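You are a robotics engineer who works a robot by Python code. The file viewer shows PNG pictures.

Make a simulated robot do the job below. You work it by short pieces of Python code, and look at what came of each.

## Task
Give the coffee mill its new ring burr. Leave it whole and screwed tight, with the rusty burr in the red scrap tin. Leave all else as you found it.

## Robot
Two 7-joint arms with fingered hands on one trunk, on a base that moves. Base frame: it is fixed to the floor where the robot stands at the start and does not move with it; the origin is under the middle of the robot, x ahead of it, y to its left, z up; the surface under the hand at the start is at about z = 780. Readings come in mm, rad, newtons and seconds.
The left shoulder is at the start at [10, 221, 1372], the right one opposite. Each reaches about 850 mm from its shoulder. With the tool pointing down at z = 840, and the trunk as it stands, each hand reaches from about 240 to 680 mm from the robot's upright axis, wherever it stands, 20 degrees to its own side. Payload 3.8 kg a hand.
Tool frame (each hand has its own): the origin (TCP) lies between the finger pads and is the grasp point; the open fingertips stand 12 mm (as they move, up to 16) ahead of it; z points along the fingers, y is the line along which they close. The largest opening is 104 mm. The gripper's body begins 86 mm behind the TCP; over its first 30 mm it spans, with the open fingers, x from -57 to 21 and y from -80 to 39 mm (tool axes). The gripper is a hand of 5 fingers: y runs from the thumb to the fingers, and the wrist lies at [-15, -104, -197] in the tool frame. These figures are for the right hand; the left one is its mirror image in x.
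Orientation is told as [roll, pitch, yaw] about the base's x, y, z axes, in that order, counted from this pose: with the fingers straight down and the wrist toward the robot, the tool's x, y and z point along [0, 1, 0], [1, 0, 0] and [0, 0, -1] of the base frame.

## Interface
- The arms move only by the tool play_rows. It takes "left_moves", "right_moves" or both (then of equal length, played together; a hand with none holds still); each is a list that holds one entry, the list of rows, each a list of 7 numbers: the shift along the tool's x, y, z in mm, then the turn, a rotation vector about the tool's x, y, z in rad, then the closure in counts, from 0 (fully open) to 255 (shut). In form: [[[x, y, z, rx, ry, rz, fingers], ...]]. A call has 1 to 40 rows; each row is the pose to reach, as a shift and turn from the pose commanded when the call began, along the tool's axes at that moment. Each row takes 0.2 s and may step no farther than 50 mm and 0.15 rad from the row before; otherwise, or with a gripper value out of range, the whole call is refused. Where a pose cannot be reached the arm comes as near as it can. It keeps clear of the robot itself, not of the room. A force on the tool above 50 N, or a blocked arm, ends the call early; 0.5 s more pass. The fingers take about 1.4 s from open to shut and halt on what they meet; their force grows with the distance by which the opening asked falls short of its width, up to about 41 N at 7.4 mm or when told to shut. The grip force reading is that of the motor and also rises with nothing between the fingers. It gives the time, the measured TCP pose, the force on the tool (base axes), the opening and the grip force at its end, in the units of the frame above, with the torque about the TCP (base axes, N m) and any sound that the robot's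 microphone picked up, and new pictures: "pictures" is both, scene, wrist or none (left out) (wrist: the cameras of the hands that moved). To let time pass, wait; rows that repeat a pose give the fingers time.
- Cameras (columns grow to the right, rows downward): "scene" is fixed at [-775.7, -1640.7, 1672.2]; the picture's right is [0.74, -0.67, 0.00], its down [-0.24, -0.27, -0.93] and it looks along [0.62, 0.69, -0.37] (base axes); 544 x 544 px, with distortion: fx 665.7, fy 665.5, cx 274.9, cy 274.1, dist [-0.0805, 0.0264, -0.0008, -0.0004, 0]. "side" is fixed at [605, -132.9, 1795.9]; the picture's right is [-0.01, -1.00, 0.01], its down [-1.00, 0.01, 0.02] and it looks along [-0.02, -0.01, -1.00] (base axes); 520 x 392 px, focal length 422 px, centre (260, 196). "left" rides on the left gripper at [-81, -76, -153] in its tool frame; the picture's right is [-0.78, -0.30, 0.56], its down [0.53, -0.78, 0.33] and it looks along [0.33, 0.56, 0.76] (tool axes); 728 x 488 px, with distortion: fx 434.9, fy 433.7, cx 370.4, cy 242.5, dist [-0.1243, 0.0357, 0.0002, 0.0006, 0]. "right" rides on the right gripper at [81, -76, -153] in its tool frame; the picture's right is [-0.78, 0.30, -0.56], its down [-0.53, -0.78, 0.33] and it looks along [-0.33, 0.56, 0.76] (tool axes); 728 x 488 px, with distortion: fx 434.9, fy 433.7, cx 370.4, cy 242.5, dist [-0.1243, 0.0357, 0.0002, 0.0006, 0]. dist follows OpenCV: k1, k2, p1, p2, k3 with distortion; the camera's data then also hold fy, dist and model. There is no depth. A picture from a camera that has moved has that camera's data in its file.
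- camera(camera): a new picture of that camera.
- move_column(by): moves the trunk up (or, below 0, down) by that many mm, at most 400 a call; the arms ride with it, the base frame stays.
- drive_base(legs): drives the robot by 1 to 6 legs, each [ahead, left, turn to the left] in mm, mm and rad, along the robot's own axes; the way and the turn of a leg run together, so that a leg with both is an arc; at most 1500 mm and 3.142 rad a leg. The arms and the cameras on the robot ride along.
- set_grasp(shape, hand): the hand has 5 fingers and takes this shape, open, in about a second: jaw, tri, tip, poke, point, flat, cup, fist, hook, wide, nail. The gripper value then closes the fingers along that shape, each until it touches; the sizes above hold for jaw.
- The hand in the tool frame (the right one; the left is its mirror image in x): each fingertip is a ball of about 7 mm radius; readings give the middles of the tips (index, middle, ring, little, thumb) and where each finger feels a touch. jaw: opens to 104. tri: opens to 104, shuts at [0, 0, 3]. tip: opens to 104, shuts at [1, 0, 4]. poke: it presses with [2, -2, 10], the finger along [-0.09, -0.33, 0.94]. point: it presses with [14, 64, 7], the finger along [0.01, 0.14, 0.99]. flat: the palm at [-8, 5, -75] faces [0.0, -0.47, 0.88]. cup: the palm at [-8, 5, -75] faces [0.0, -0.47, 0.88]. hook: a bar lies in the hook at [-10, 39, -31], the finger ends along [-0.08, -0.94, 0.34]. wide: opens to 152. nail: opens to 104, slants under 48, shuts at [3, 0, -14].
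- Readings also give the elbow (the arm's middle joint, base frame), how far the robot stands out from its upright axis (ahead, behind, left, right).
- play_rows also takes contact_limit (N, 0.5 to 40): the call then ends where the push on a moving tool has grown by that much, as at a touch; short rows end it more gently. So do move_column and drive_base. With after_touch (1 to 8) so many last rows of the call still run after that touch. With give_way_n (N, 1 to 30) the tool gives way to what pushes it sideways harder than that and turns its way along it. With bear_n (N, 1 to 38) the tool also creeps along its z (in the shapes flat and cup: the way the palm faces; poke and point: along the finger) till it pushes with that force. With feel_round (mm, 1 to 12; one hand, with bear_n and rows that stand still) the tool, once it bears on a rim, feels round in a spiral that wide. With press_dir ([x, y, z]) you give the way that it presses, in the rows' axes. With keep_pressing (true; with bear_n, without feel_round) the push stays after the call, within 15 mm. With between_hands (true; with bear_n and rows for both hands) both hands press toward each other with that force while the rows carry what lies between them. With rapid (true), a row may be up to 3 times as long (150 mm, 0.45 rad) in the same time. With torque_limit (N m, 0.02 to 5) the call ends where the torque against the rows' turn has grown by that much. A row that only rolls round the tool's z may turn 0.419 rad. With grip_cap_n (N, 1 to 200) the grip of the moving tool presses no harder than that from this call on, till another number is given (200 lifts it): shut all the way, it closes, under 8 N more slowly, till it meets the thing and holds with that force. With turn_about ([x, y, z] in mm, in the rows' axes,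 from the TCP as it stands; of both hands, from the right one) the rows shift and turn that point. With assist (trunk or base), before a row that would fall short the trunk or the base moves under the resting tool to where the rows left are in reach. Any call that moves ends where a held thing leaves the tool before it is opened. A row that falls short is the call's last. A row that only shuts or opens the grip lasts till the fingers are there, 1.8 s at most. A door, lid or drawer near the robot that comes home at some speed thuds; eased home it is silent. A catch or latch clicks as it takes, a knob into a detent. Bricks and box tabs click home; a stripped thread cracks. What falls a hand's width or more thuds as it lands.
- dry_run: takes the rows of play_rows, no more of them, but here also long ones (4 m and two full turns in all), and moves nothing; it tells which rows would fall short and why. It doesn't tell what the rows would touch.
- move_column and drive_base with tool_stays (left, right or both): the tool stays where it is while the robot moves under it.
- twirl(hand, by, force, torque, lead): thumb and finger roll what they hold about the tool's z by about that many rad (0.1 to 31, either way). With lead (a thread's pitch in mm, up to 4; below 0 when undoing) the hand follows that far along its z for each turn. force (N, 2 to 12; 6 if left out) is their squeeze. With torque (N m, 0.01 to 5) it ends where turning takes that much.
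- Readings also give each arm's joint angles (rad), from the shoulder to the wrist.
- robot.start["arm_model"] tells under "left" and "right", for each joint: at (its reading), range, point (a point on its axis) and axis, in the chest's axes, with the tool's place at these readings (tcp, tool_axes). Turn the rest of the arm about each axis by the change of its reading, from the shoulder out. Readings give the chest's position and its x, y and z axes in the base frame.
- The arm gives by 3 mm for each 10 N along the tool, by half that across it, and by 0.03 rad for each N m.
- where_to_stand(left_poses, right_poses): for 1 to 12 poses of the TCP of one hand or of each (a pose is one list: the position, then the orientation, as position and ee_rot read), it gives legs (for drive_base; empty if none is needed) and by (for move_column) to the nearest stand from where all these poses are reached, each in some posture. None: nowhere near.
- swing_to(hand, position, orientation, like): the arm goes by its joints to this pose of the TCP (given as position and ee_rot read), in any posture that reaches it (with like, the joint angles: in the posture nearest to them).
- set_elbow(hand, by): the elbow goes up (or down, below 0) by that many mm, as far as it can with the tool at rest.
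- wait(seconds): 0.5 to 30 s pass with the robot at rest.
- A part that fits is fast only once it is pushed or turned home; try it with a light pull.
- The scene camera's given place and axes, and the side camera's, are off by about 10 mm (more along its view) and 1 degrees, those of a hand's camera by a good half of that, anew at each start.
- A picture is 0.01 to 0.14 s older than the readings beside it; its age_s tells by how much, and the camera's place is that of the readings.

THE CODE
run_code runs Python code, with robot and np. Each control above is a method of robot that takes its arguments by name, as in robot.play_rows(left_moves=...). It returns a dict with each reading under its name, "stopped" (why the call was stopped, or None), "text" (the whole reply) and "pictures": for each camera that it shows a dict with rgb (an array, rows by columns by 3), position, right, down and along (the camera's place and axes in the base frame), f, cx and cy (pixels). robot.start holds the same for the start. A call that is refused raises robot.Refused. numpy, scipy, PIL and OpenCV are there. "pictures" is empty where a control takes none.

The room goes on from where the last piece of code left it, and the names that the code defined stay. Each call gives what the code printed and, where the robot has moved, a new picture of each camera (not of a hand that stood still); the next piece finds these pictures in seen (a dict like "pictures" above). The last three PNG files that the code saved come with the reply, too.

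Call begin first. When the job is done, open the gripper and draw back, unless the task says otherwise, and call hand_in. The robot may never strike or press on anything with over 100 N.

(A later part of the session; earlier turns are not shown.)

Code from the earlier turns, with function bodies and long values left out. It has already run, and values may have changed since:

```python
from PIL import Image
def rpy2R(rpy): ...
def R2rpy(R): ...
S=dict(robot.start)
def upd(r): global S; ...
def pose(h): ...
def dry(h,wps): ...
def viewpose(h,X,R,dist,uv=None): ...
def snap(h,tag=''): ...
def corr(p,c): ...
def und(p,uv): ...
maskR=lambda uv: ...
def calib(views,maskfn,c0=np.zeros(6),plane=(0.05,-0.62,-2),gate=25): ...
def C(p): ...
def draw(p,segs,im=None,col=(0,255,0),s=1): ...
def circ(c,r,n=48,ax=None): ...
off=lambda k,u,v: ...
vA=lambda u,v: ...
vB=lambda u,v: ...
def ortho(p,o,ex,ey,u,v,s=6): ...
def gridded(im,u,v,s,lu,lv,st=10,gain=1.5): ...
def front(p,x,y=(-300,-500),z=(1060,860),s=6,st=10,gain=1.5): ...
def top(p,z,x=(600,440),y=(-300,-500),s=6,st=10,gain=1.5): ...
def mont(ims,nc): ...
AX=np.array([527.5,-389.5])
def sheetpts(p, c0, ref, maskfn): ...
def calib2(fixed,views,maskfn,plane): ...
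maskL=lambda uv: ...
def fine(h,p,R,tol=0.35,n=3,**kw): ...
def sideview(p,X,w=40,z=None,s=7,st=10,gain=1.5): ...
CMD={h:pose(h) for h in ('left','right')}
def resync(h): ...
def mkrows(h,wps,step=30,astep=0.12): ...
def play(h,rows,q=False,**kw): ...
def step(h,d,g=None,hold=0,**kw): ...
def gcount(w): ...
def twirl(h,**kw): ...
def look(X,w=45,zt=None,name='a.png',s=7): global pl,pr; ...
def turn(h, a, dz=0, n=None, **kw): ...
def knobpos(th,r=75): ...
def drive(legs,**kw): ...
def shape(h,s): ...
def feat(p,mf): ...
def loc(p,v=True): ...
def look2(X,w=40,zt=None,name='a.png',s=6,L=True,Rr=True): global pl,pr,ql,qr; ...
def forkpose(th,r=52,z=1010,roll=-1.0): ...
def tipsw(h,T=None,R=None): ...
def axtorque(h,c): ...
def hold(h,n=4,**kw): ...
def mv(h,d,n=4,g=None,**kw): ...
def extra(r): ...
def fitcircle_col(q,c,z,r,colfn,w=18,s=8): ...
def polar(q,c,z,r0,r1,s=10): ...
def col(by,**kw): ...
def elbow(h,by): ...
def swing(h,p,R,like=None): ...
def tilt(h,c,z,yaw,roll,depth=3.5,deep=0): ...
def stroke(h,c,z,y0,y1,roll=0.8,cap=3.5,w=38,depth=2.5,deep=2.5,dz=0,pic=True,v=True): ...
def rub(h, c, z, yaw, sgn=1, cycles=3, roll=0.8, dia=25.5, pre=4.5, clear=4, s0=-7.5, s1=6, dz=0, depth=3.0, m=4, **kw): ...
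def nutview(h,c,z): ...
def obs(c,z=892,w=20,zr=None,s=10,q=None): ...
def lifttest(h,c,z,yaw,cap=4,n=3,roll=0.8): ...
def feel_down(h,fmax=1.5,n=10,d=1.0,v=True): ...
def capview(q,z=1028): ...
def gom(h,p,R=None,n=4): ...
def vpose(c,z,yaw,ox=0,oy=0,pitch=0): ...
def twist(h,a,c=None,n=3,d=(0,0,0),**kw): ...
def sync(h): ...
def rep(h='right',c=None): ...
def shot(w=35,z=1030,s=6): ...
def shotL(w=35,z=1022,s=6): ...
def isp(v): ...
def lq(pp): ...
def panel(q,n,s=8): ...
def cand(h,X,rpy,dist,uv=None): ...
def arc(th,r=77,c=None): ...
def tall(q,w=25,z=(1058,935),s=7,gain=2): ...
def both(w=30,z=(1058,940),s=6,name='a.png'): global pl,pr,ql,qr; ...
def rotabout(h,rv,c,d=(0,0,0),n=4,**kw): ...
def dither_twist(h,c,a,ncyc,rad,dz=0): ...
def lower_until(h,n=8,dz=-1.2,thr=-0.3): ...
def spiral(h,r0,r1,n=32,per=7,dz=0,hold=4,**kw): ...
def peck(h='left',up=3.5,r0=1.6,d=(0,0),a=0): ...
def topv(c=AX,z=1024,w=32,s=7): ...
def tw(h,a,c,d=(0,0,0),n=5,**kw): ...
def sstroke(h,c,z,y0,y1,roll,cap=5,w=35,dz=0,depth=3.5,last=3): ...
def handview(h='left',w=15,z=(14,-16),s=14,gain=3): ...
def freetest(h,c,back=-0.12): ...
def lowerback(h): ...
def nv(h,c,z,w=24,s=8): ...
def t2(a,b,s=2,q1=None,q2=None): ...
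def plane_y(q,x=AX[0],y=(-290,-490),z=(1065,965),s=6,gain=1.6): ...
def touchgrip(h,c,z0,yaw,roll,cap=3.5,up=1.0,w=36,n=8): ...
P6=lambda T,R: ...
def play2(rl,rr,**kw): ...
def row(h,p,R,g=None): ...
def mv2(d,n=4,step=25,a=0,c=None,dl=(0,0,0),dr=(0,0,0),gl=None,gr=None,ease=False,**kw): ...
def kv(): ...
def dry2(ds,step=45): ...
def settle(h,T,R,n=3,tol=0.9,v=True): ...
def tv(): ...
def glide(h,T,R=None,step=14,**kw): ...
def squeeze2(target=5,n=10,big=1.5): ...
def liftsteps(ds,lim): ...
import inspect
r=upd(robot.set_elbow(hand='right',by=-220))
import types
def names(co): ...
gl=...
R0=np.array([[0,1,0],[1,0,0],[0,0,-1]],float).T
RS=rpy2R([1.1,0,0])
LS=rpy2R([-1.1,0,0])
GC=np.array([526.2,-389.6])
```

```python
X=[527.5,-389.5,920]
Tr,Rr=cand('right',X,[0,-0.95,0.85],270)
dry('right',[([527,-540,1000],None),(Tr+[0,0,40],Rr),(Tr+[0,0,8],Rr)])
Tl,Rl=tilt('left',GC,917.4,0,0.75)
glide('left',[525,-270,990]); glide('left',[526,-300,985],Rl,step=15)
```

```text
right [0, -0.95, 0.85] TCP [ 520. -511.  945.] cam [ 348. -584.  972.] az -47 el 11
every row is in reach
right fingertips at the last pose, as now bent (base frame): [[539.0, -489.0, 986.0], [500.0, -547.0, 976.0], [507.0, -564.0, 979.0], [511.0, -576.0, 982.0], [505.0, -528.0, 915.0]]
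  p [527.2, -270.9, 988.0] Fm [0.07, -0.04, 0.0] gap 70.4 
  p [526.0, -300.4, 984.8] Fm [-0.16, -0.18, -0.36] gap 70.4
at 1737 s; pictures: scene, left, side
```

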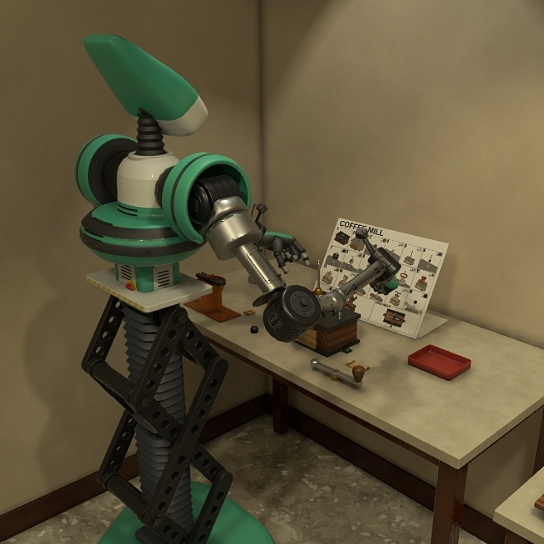

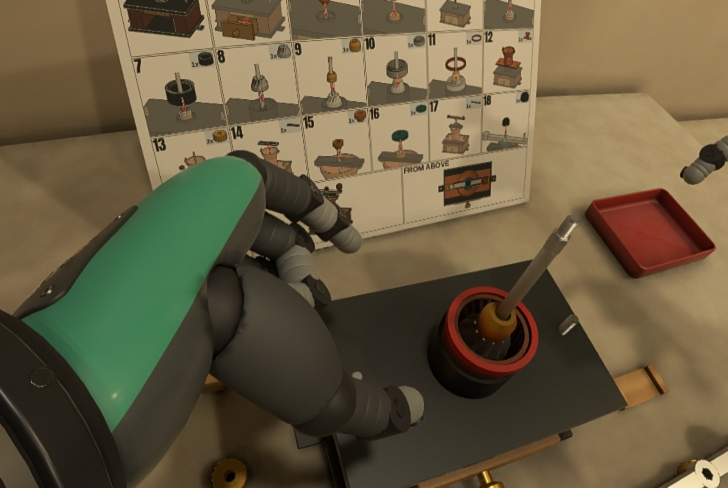

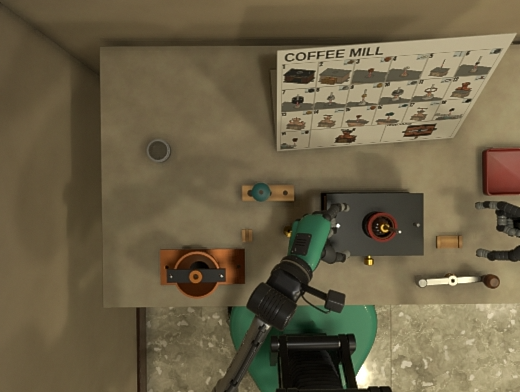

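```python
glide('right',Tr+[0,-10,50],Rr,step=15); glide('right',Tr+[0,0,8],Rr,step=15)
glide('left',Tl+[0,0,25],Rl,step=12)
settle('left',Tl,Rl)
def tipsw(h):
    p_,R_=pose(h); return np.array([p_+R_@np.array(t) for t in S[h+'_fingertips']])
print(tipsw('left')[[0,4]].round(1))
qa=loc(snap('right')); qb=loc(snap('left'))
Image.fromarray(np.hstack([sideview(qa,X,55,z=(960,880),s=8),top(qb,917.4,(567,487),(-345,-435),8)])).save('/tmp/a.png')
```

```text
p [520.6, -520.6, 995.0] Fm [0.28, 0.34, 0.02] gap 72.2 
  p [519.5, -512.0, 952.0] Fm [-0.19, -0.13, 0.25] gap 72.2 
  p [526.5, -387.5, 944.4] Fm [-0.45, 0.4, -0.21] gap 70.4 
t=1746.4 left p=[526.6, -387.0, 919.4] rot=[-0.751, 0.0, 0.003] F=[-0.8, -0.1, 0.7] M=[0.03, 0.0, -0.01] gap=70.4 gf=0.0 stop=None
[[ 569.4 -390.   916.5]
 [ 482.4 -388.4  917.9]]
right n 2374 E [ 0.07 -0.02 -0.64] rot [-0.73  1.65 -1.24] tcp [ 519.43 -512.08  952.74]
left n 1979 E [-1.28 -0.51 -0.39] rot [-0.64 -0.27 -1.15] tcp [ 527.88 -386.49  919.79]
at 1746 s; pictures: scene, right, left, side, a.png
```

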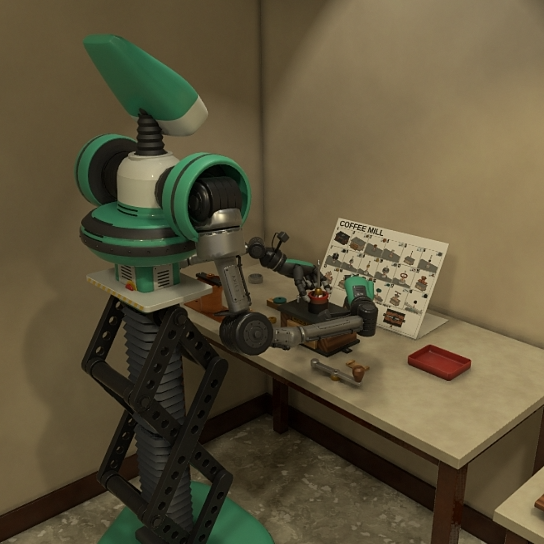

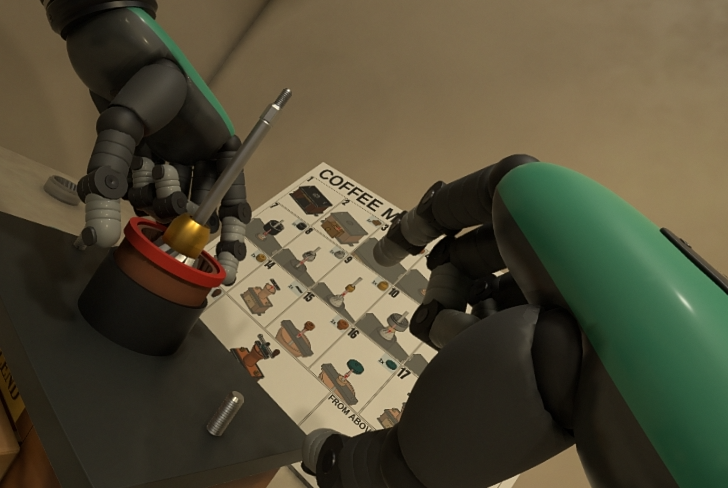

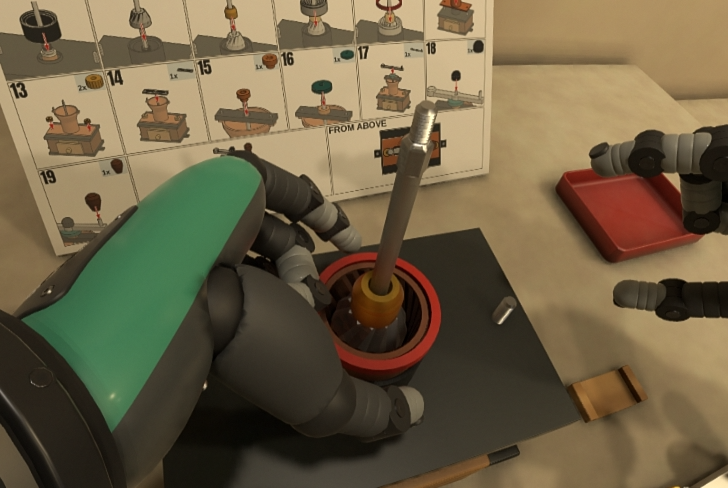

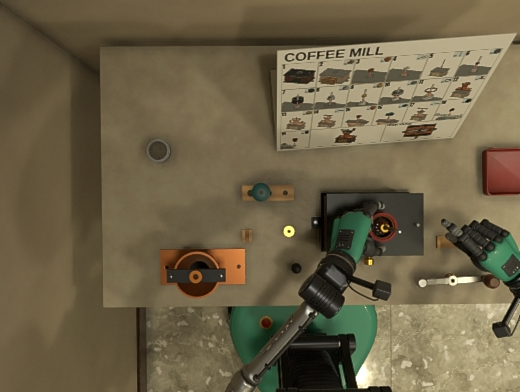

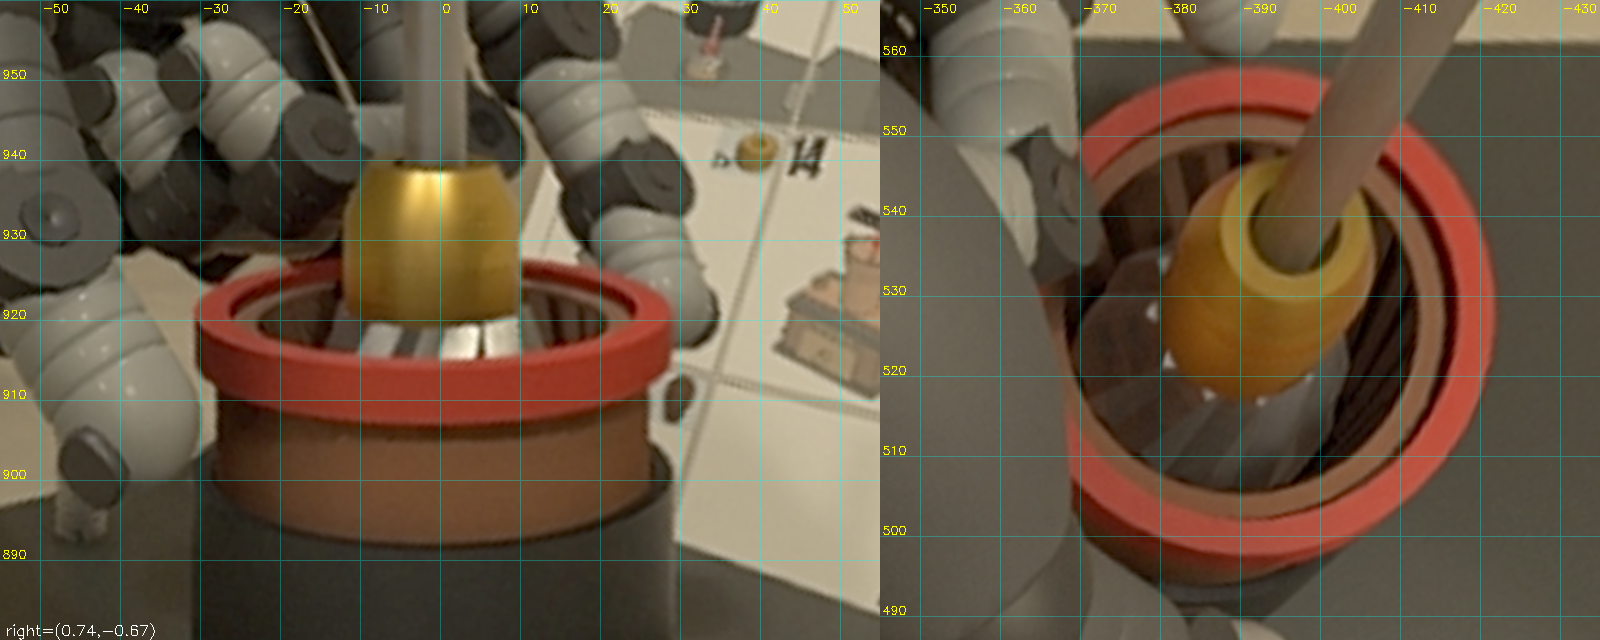

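```python
r=mv('left',[-0.4,-0.3,0.3],g=gcount(65))
r=mv('left',[0,0,0],g=255,grip_cap_n=3.5,n=5); print(r.get('left_touch')); print(tipsw('left')[[0,4]].round(1))
qa=loc(snap('right')); qb=loc(snap('left'))
Image.fromarray(np.hstack([sideview(qa,X,55,z=(960,880),s=8),top(qb,921,(567,487),(-345,-435),8)])).save('/tmp/a.png')
```

```text
d [-0.4 -0.3  0.3] p [526.5, -387.0, 919.3] Fm [-0.15, -0.01, 0.14] M [0.01, 0.0, 0.01] gap 64.6 0.0 
  d [0 0 0] p [526.6, -387.0, 919.5] Fm [0.02, -0.33, 0.22] M [0.01, 0.01, 0.0] gap 55.1 3.6 
[[-0.2, 28.8, 4.5], None, None, None, [0.1, -30.0, 1.8]]
[[ 560.9 -389.3  916.3]
 [ 491.3 -388.6  917.2]]
right n 2342 E [ 0.15 -0.06 -0.69] rot [-0.81  1.82 -1.39] tcp [ 519.45 -512.04  952.79]
left n 1954 E [-1.22 -0.57 -0.3 ] rot [-0.62 -0.29 -1.2 ] tcp [ 527.82 -386.43  919.8 ]
at 1749 s; pictures: scene, left, side, a.png
```

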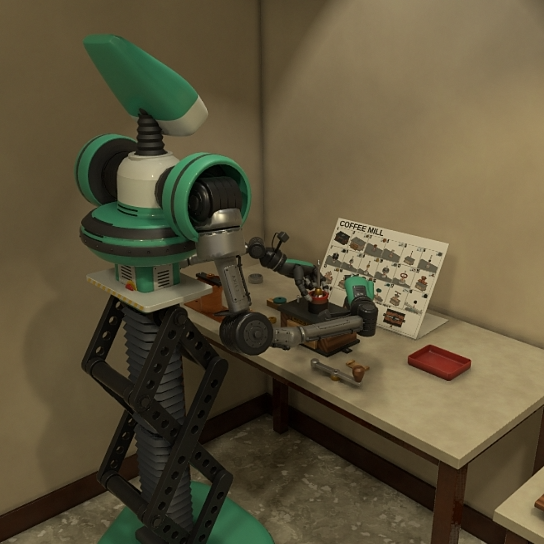

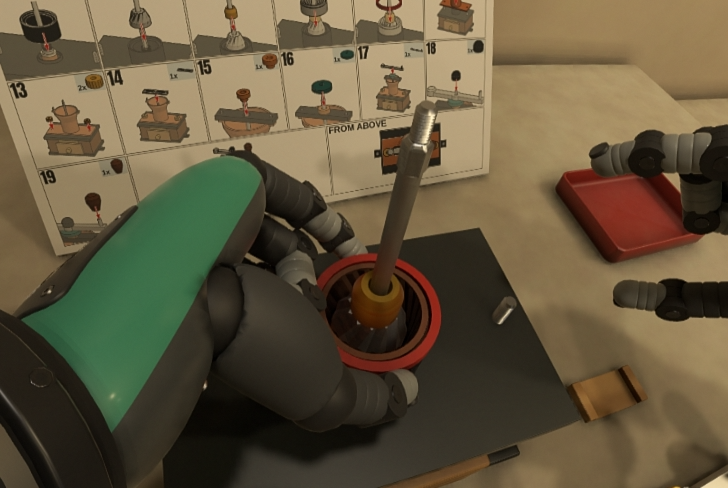

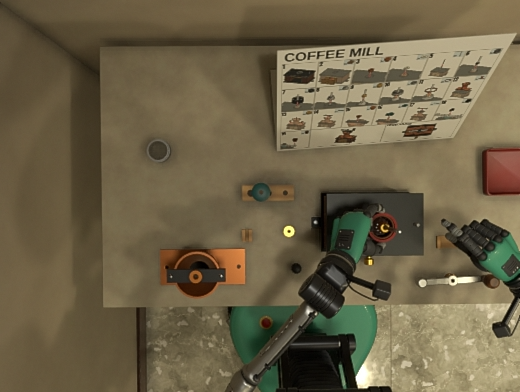

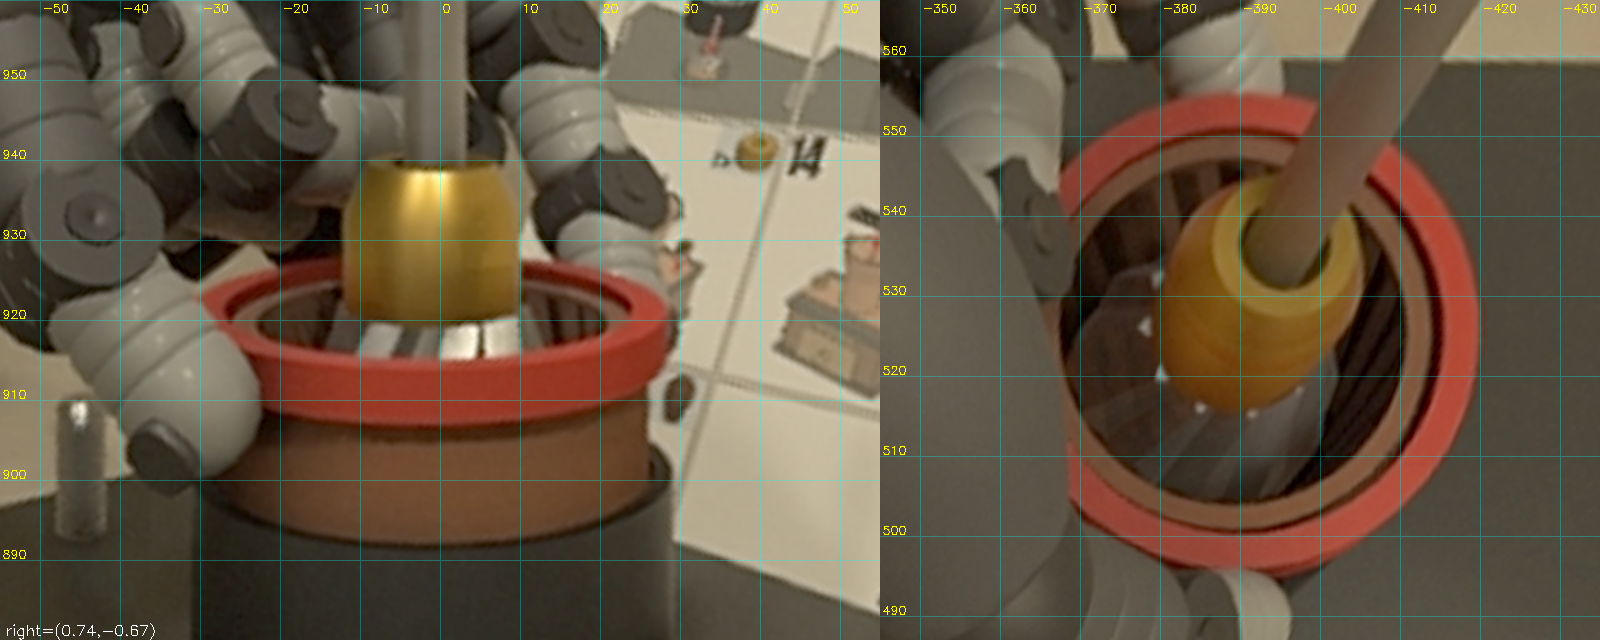

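```python
GASK_UP=(pose('left')[0].copy(),CMD['left'][1].copy())
for d in (1.5,2,3,5):
    r=mv('left',[0,0,d])
    if abs(r['left_mean force'][2])>1.5 or r['stopped']: break
print(r.get('left_touch'))
qa=loc(snap('right')); qb=loc(snap('left'))
Image.fromarray(np.hstack([sideview(qa,X,55,z=(960,880),s=8),top(qb,932.5,(567,487),(-345,-435),8)])).save('/tmp/a.png')
```

```text
d [0.  0.  1.5] p [525.8, -387.7, 921.2] Fm [0.15, 0.32, 0.15] M [-0.01, 0.06, 0.01] gap 55.1 3.6 
  d [0 0 2] p [526.5, -386.3, 924.4] Fm [-0.08, -0.12, -0.12] M [-0.01, -0.03, -0.03] gap 55.0 3.5 
  d [0 0 3] p [526.4, -386.9, 926.0] Fm [-0.33, 0.12, -0.1] M [-0.01, -0.02, -0.02] gap 55.0 3.6 
  d [0 0 5] p [526.4, -386.7, 930.6] Fm [0.0, 0.35, -0.01] M [0.02, 0.02, -0.01] gap 55.0 3.6 
[[-0.7, 28.5, 3.2], None, None, None, [0.0, -30.4, 1.5]]
right n 2276 E [ 0.13 -0.09 -0.6 ] rot [-0.78  1.63 -1.38] tcp [ 519.47 -512.01  952.7 ]
left n 2183 E [-1.59 -0.09 -0.81] rot [-2.06 -0.52  0.1 ] tcp [ 527.99 -386.61  931.41]
at 1753 s; pictures: scene, left, side, a.png
```

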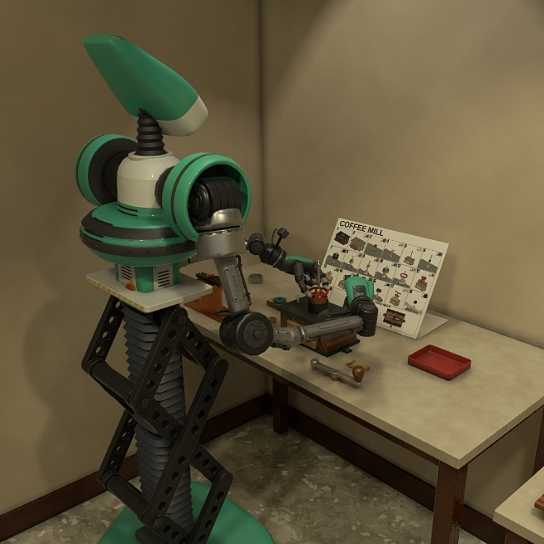

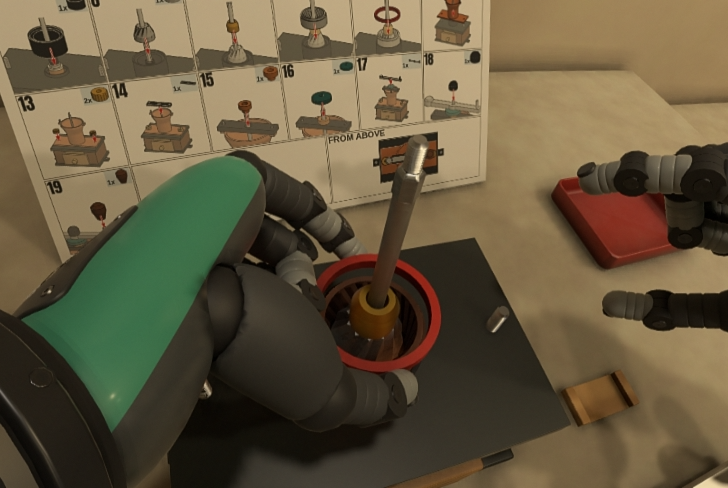

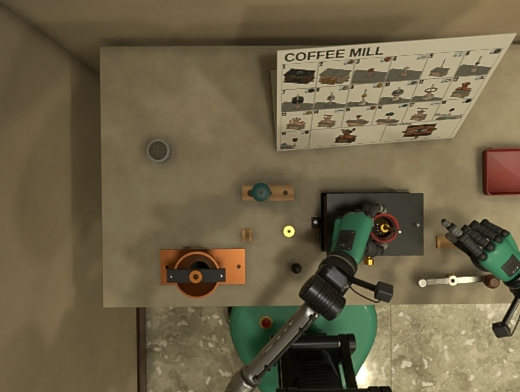

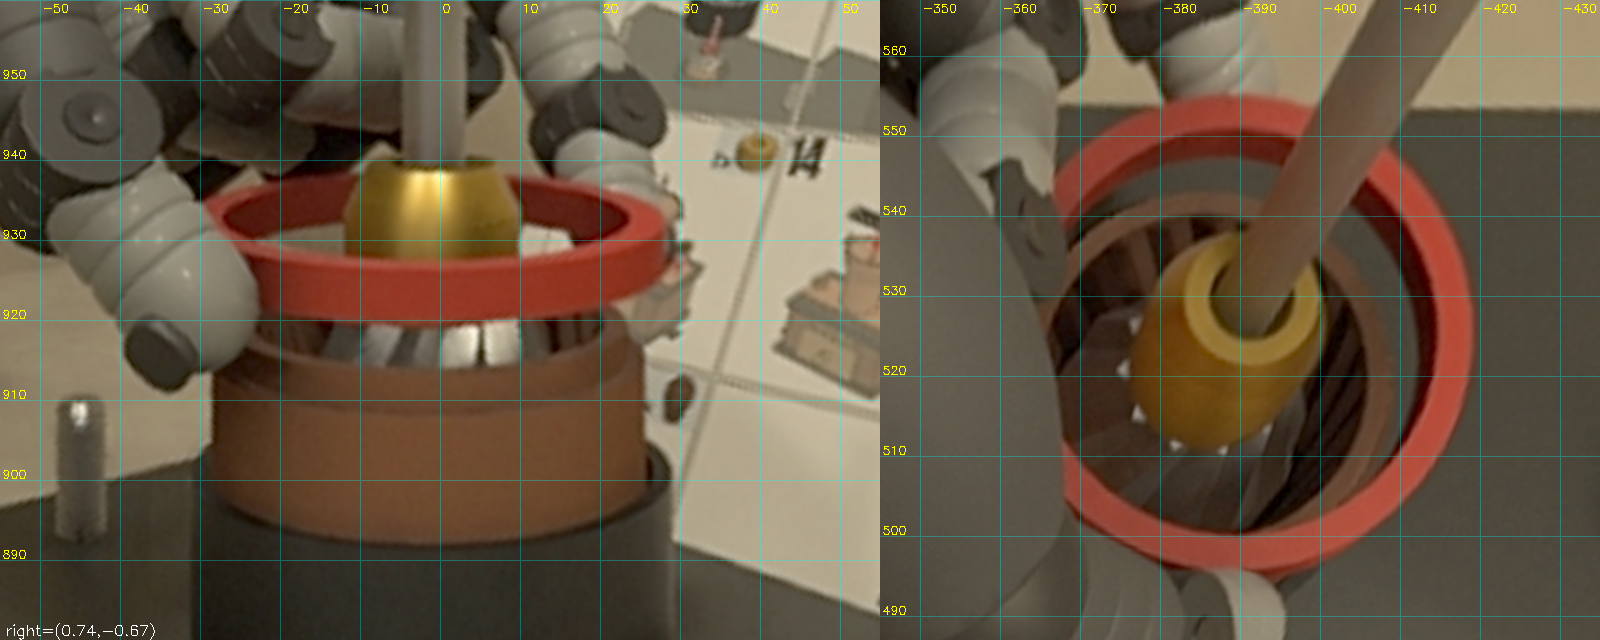

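```python
p_=CMD['left'][0]
glide('left',[p_[0],p_[1],1062],step=9)
glide('left',[440,-5,1040],step=16)
glide('left',tilt('left',[428,-5],935,0,0.75)[0],step=12)
qb=loc(snap('left'))
print(S.get('left_touch'))
Image.fromarray(top(qb,899,(480,380),(70,-80),8)).save('/tmp/a.png')
```

```text
p [525.8, -387.0, 1064.0] Fm [0.13, 0.8, -0.17] gap 55.0 
  p [440.7, -5.7, 1041.4] Fm [-0.07, 0.11, 0.34] gap 55.0 
  p [427.3, -3.2, 937.7] Fm [0.21, 0.33, -0.26] gap 55.0 
left n 1360 E [ 0.62 -1.05  1.35] rot [ 0.51  2.73 -1.65] tcp [426.68  -2.15 936.35]
[[-1.0, 29.3, 4.4], None, None, None, [1.1, -29.7, 1.7]]
at 1764 s; pictures: scene, left, side, a.png
```

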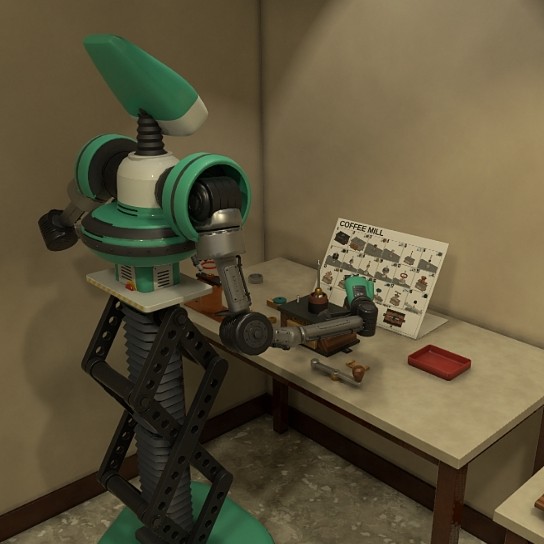

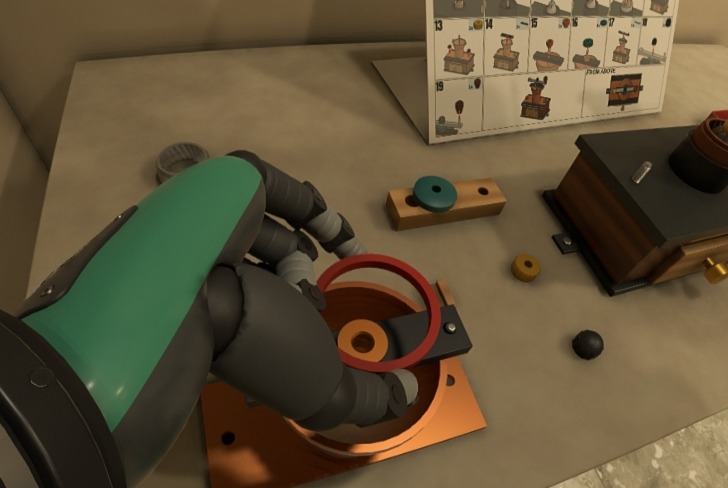

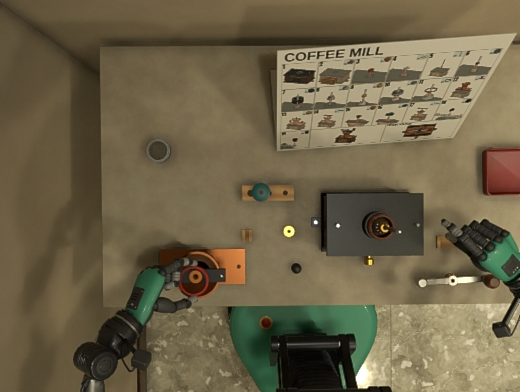

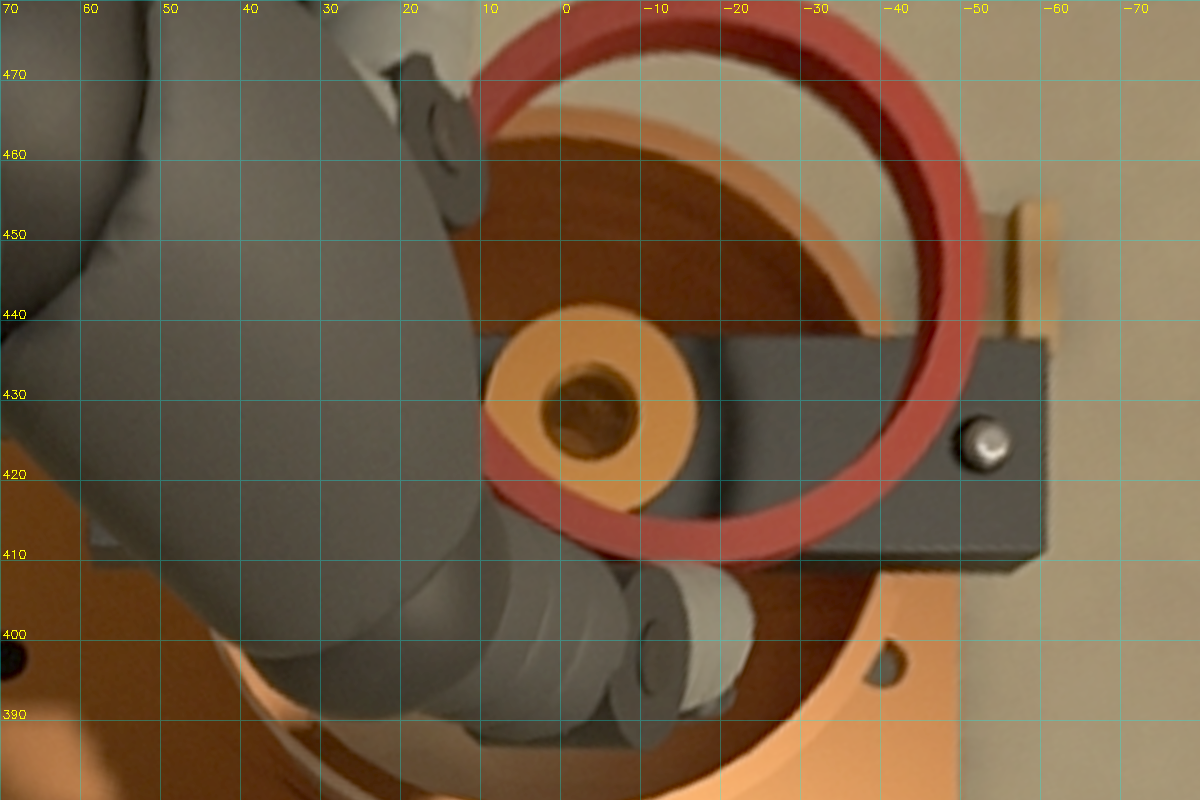

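```python
HP=np.array([428.9,-3.9])
glide('left',[429.8,-1.5,901],step=8)
feel_down('left',0.5,9,1.0)
GASK_DN=(pose('left')[0].copy(),CMD['left'][1].copy())
r=mv('left',[0,0,0],g=gcount(70),n=4)
r=mv('left',[0,0,12],n=2)
glide('left',CMD['left'][0]+[0,10,40],step=12)
qb=loc(snap('left'))
Image.fromarray(top(qb,897,(480,380),(70,-80),8)).save('/tmp/a.png')
```

```text
p [430.1, -1.9, 901.1] Fm [-0.16, -0.38, 0.28] gap 55.0 
  z [429.7, -2.2, 899.8] [-0.18, 0.2, -0.06] 55.0 
  z [429.8, -2.2, 899.5] [-0.05, 0.1, 0.32] 55.0 
  z [430.1, -1.6, 897.0] [-0.25, 0.15, 0.08] 55.0 
  z [430.6, -1.8, 897.0] [-0.02, -0.19, 0.94] 55.0 
  d [0 0 0] p [430.5, -1.6, 897.0] Fm [0.18, 0.32, 1.19] M [0.11, -0.04, -0.03] gap 72.1 0.0 
  d [ 0  0 12] p [429.1, -2.4, 910.5] Fm None M [0.02, 0.0, -0.01] gap 72.1 0.0 
  p [430.3, 8.5, 950.8] Fm [-0.32, 0.12, 0.0] gap 72.1 
left n 1364 E [-0.48 -1.56  0.42] rot [ 0.5   1.24 -0.09] tcp [430.78  10.06 950.38]
at 1772 s; pictures: scene, left, side, a.png
```

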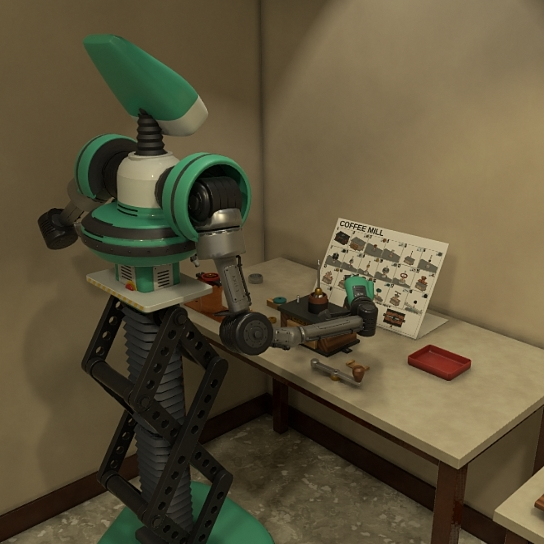

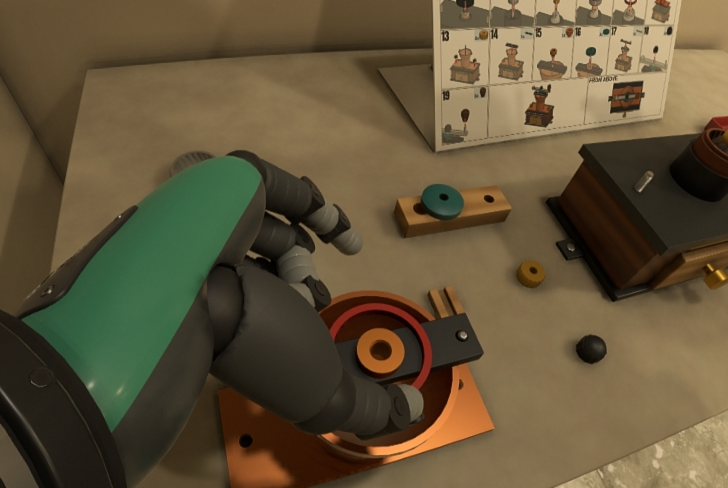

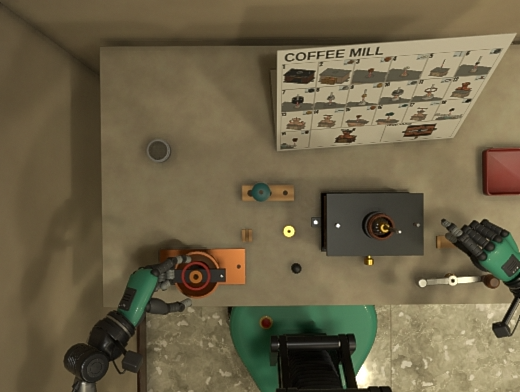

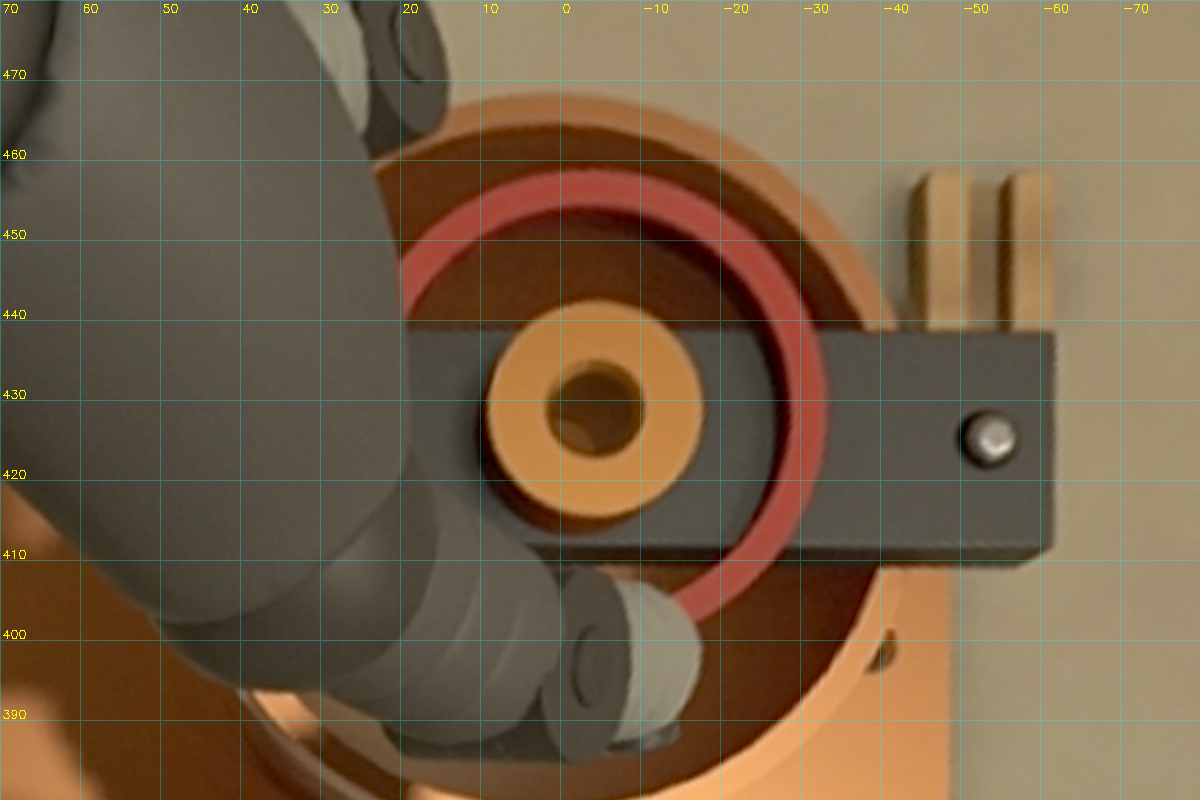

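```python
Tl,Rl=cand('left',X,[0,-0.95,-0.85],270)
glide('left',[440,0,1020],step=15)
glide('left',[470,-150,1040],Rl,step=20)
glide('left',Tl+[-5,5,30],Rl,step=15); glide('left',Tl+[0,0,8],Rl,step=15)
BC=np.array([526.6,-389.6])
Tr,Rr=tilt('right',BC,911,0,0.75)
glide('right',[522,-515,1000],step=15); glide('right',[526,-480,985],Rr,step=15,)
play('right',[[0,0,0,0,0,0,gcount(66)]],q=True)
glide('right',Tr+[0,0,22],Rr,step=12)
settle('right',Tr,Rr); print(tipsw('right')[[0,4]].round(1))
qa=loc(snap('right')); qb=loc(snap('left'))
Image.fromarray(np.hstack([sideview(qb,X,55,z=(960,880),s=8),top(qa,919.5,(567,487),(-345,-435),8)])).save('/tmp/a.png')
```

```text
left [0, -0.95, -0.85] TCP [ 520. -268.  946.] cam [ 348. -195.  973.] az 47 el 11
  p [439.6, 0.6, 1019.8] Fm [0.17, -0.26, 0.41] gap 72.1 
  p [470.9, -149.6, 1039.7] Fm [-0.24, 0.12, -0.22] gap 72.1 
  p [516.2, -262.6, 975.8] Fm [0.26, -0.17, 0.02] gap 72.1 
  p [520.5, -268.5, 954.7] Fm [-0.22, -0.15, 0.27] gap 72.1 
  p [522.9, -514.6, 999.3] Fm [-0.29, 0.12, -0.05] gap 72.2 
  p [525.1, -480.3, 985.0] Fm [-0.06, -0.1, 0.04] gap 72.2 
  p [525.6, -392.0, 935.2] Fm [0.13, -0.21, -0.2] gap 66.8 
t=1790.9 right p=[526.2, -391.7, 914.2] rot=[0.762, 0.001, -0.002] F=[-0.1, -0.7, 1.0] M=[0.02, -0.01, -0.01] gap=66.8 gf=0.1 stop=None
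[[ 567.3 -388.9  911.3]
 [ 485.2 -389.3  912.5]]
right n 1198 E [-0.31 -0.29  0.67] rot [ 0.2   0.37 -0.59] tcp [ 526.51 -391.41  913.53]
left n 1893 E [ 0.8  -1.51  0.1 ] rot [-2.33  0.89  0.53] tcp [ 519.9  -266.89  954.4 ]
at 1791 s; pictures: scene, right, left, side, a.png
```

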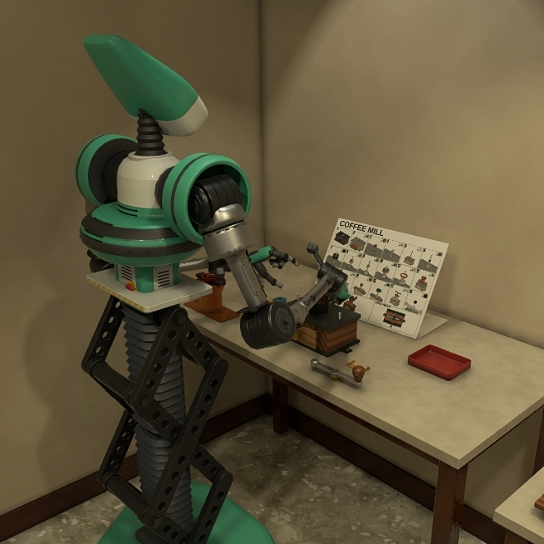

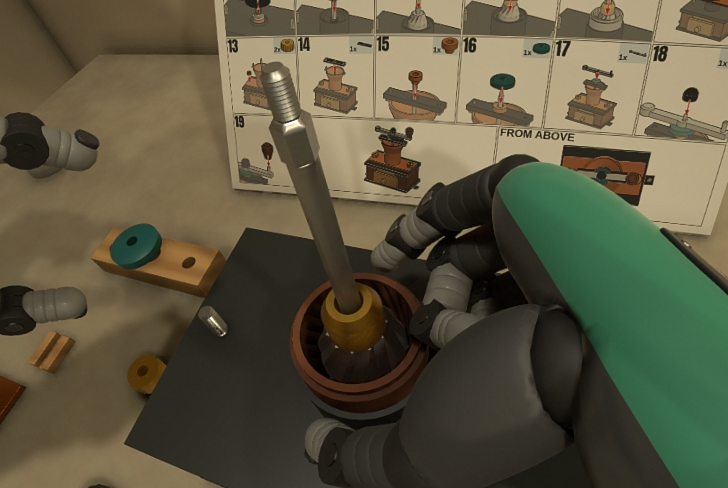

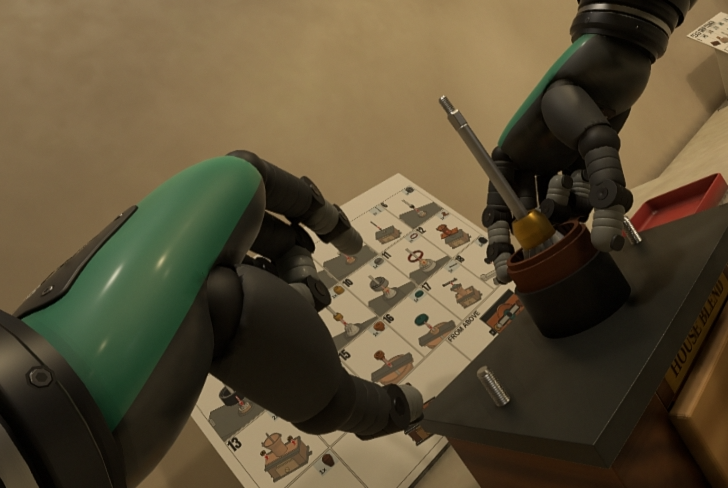

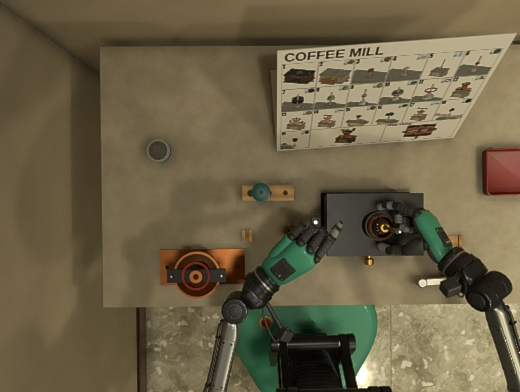

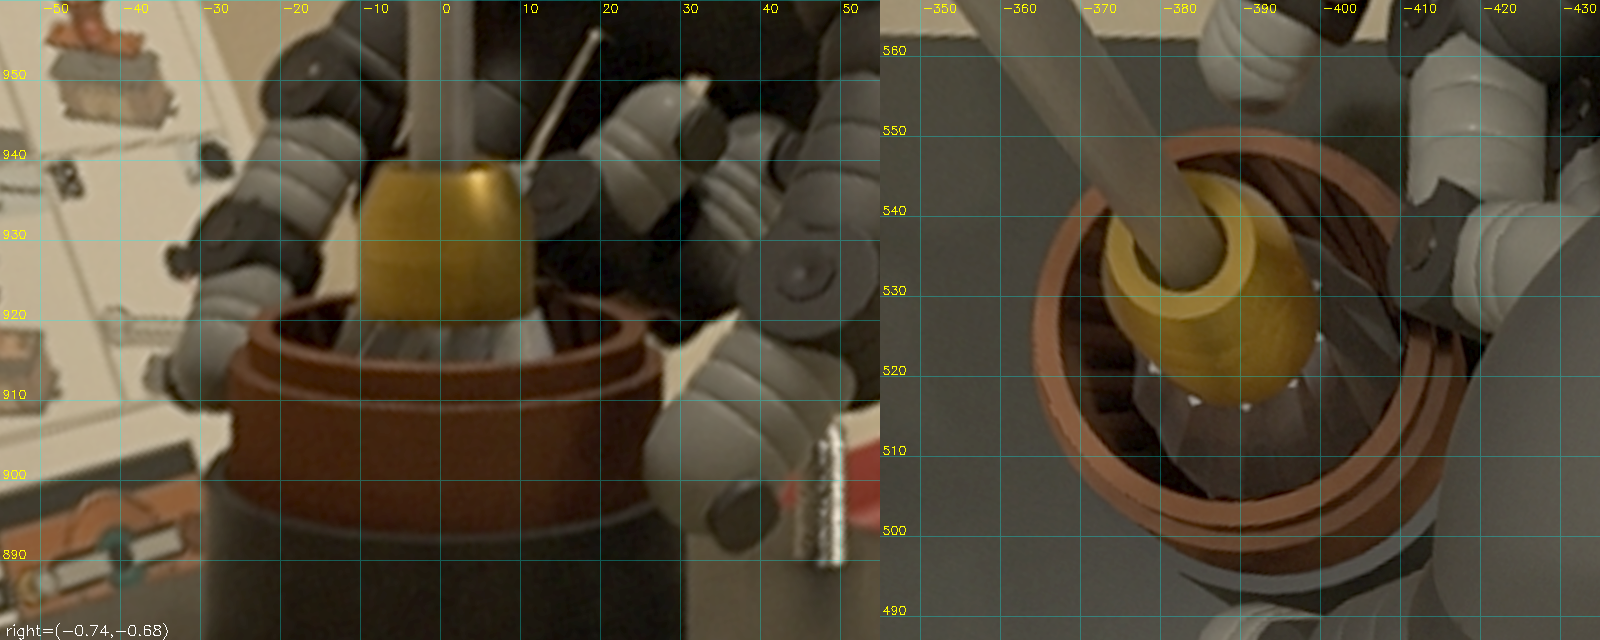

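```python
r=mv('right',[0,-0.5,-1.0],g=gcount(60))
r=mv('right',[0,0,0],g=255,grip_cap_n=4.5,n=5); print(r.get('right_touch')); print(tipsw('right')[[0,4]].round(1))
BURR_UP=(pose('right')[0].copy(),CMD['right'][1].copy())
if S['right_finger_gap']>45 and np.linalg.norm(r['right_mean force'])<2.5:
    for d in (1.2,1.5,2,3,4):
        r=mv('right',[0,0,d])
        if abs(r['right_mean force'][2])>2.6 or r['stopped']: break
print(r.get('right_touch'))
qa=loc(snap('right')); qb=loc(snap('left'))
Image.fromarray(np.hstack([sideview(qb,X,55,z=(960,880),s=8),top(qa,931,(567,487),(-345,-435),8)])).save('/tmp/a.png')
```

```text
d [ 0.  -0.5 -1. ] p [527.6, -392.4, 912.2] Fm [-0.22, -0.23, 0.49] M [-0.02, 0.05, -0.05] gap 61.2 0.0 
  d [0 0 0] p [527.6, -392.2, 912.1] Fm [0.09, 0.12, 0.0] M [0.0, 0.01, 0.0] gap 49.2 4.4 
[[-1.1, 26.5, 3.0], None, None, None, [1.2, -27.6, 2.4]]
[[ 558.7 -390.   908.9]
 [ 494.5 -389.6  910.2]]
  d [0.  0.  1.2] p [527.7, -392.2, 912.4] Fm [0.33, 0.23, -0.48] M [0.02, 0.01, 0.02] gap 49.3 3.9 
  d [0.  0.  1.5] p [527.8, -391.8, 914.1] Fm [-0.12, 0.58, -1.17] M [-0.02, -0.01, -0.02] gap 49.3 4.7 
  d [0 0 2] p [527.3, -390.9, 915.5] Fm [-0.04, -0.11, -1.2] M [-0.01, -0.01, -0.01] gap 49.3 5.3 
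  d [0 0 3] p [527.2, -392.9, 918.8] Fm [-0.05, -0.15, -1.35] M [-0.02, -0.01, 0.01] gap 49.3 4.0 
  d [0 0 4] p [527.8, -391.8, 923.9] Fm [0.11, -0.11, -1.4] M [0.02, -0.03, 0.02] gap 49.3 3.8 
[[-1.2, 26.0, 2.5], None, None, None, [0.1, -27.5, 3.0]]
right n 1474 E [0.45 0.94 1.45] rot [ 0.43  0.83 -1.52] tcp [ 527.35 -392.74  922.45]
left n 1878 E [ 0.78 -1.38  0.31] rot [-2.32  0.49  0.59] tcp [ 520.02 -267.02  954.09]
at 1799 s; pictures: scene, right, side, a.png
```

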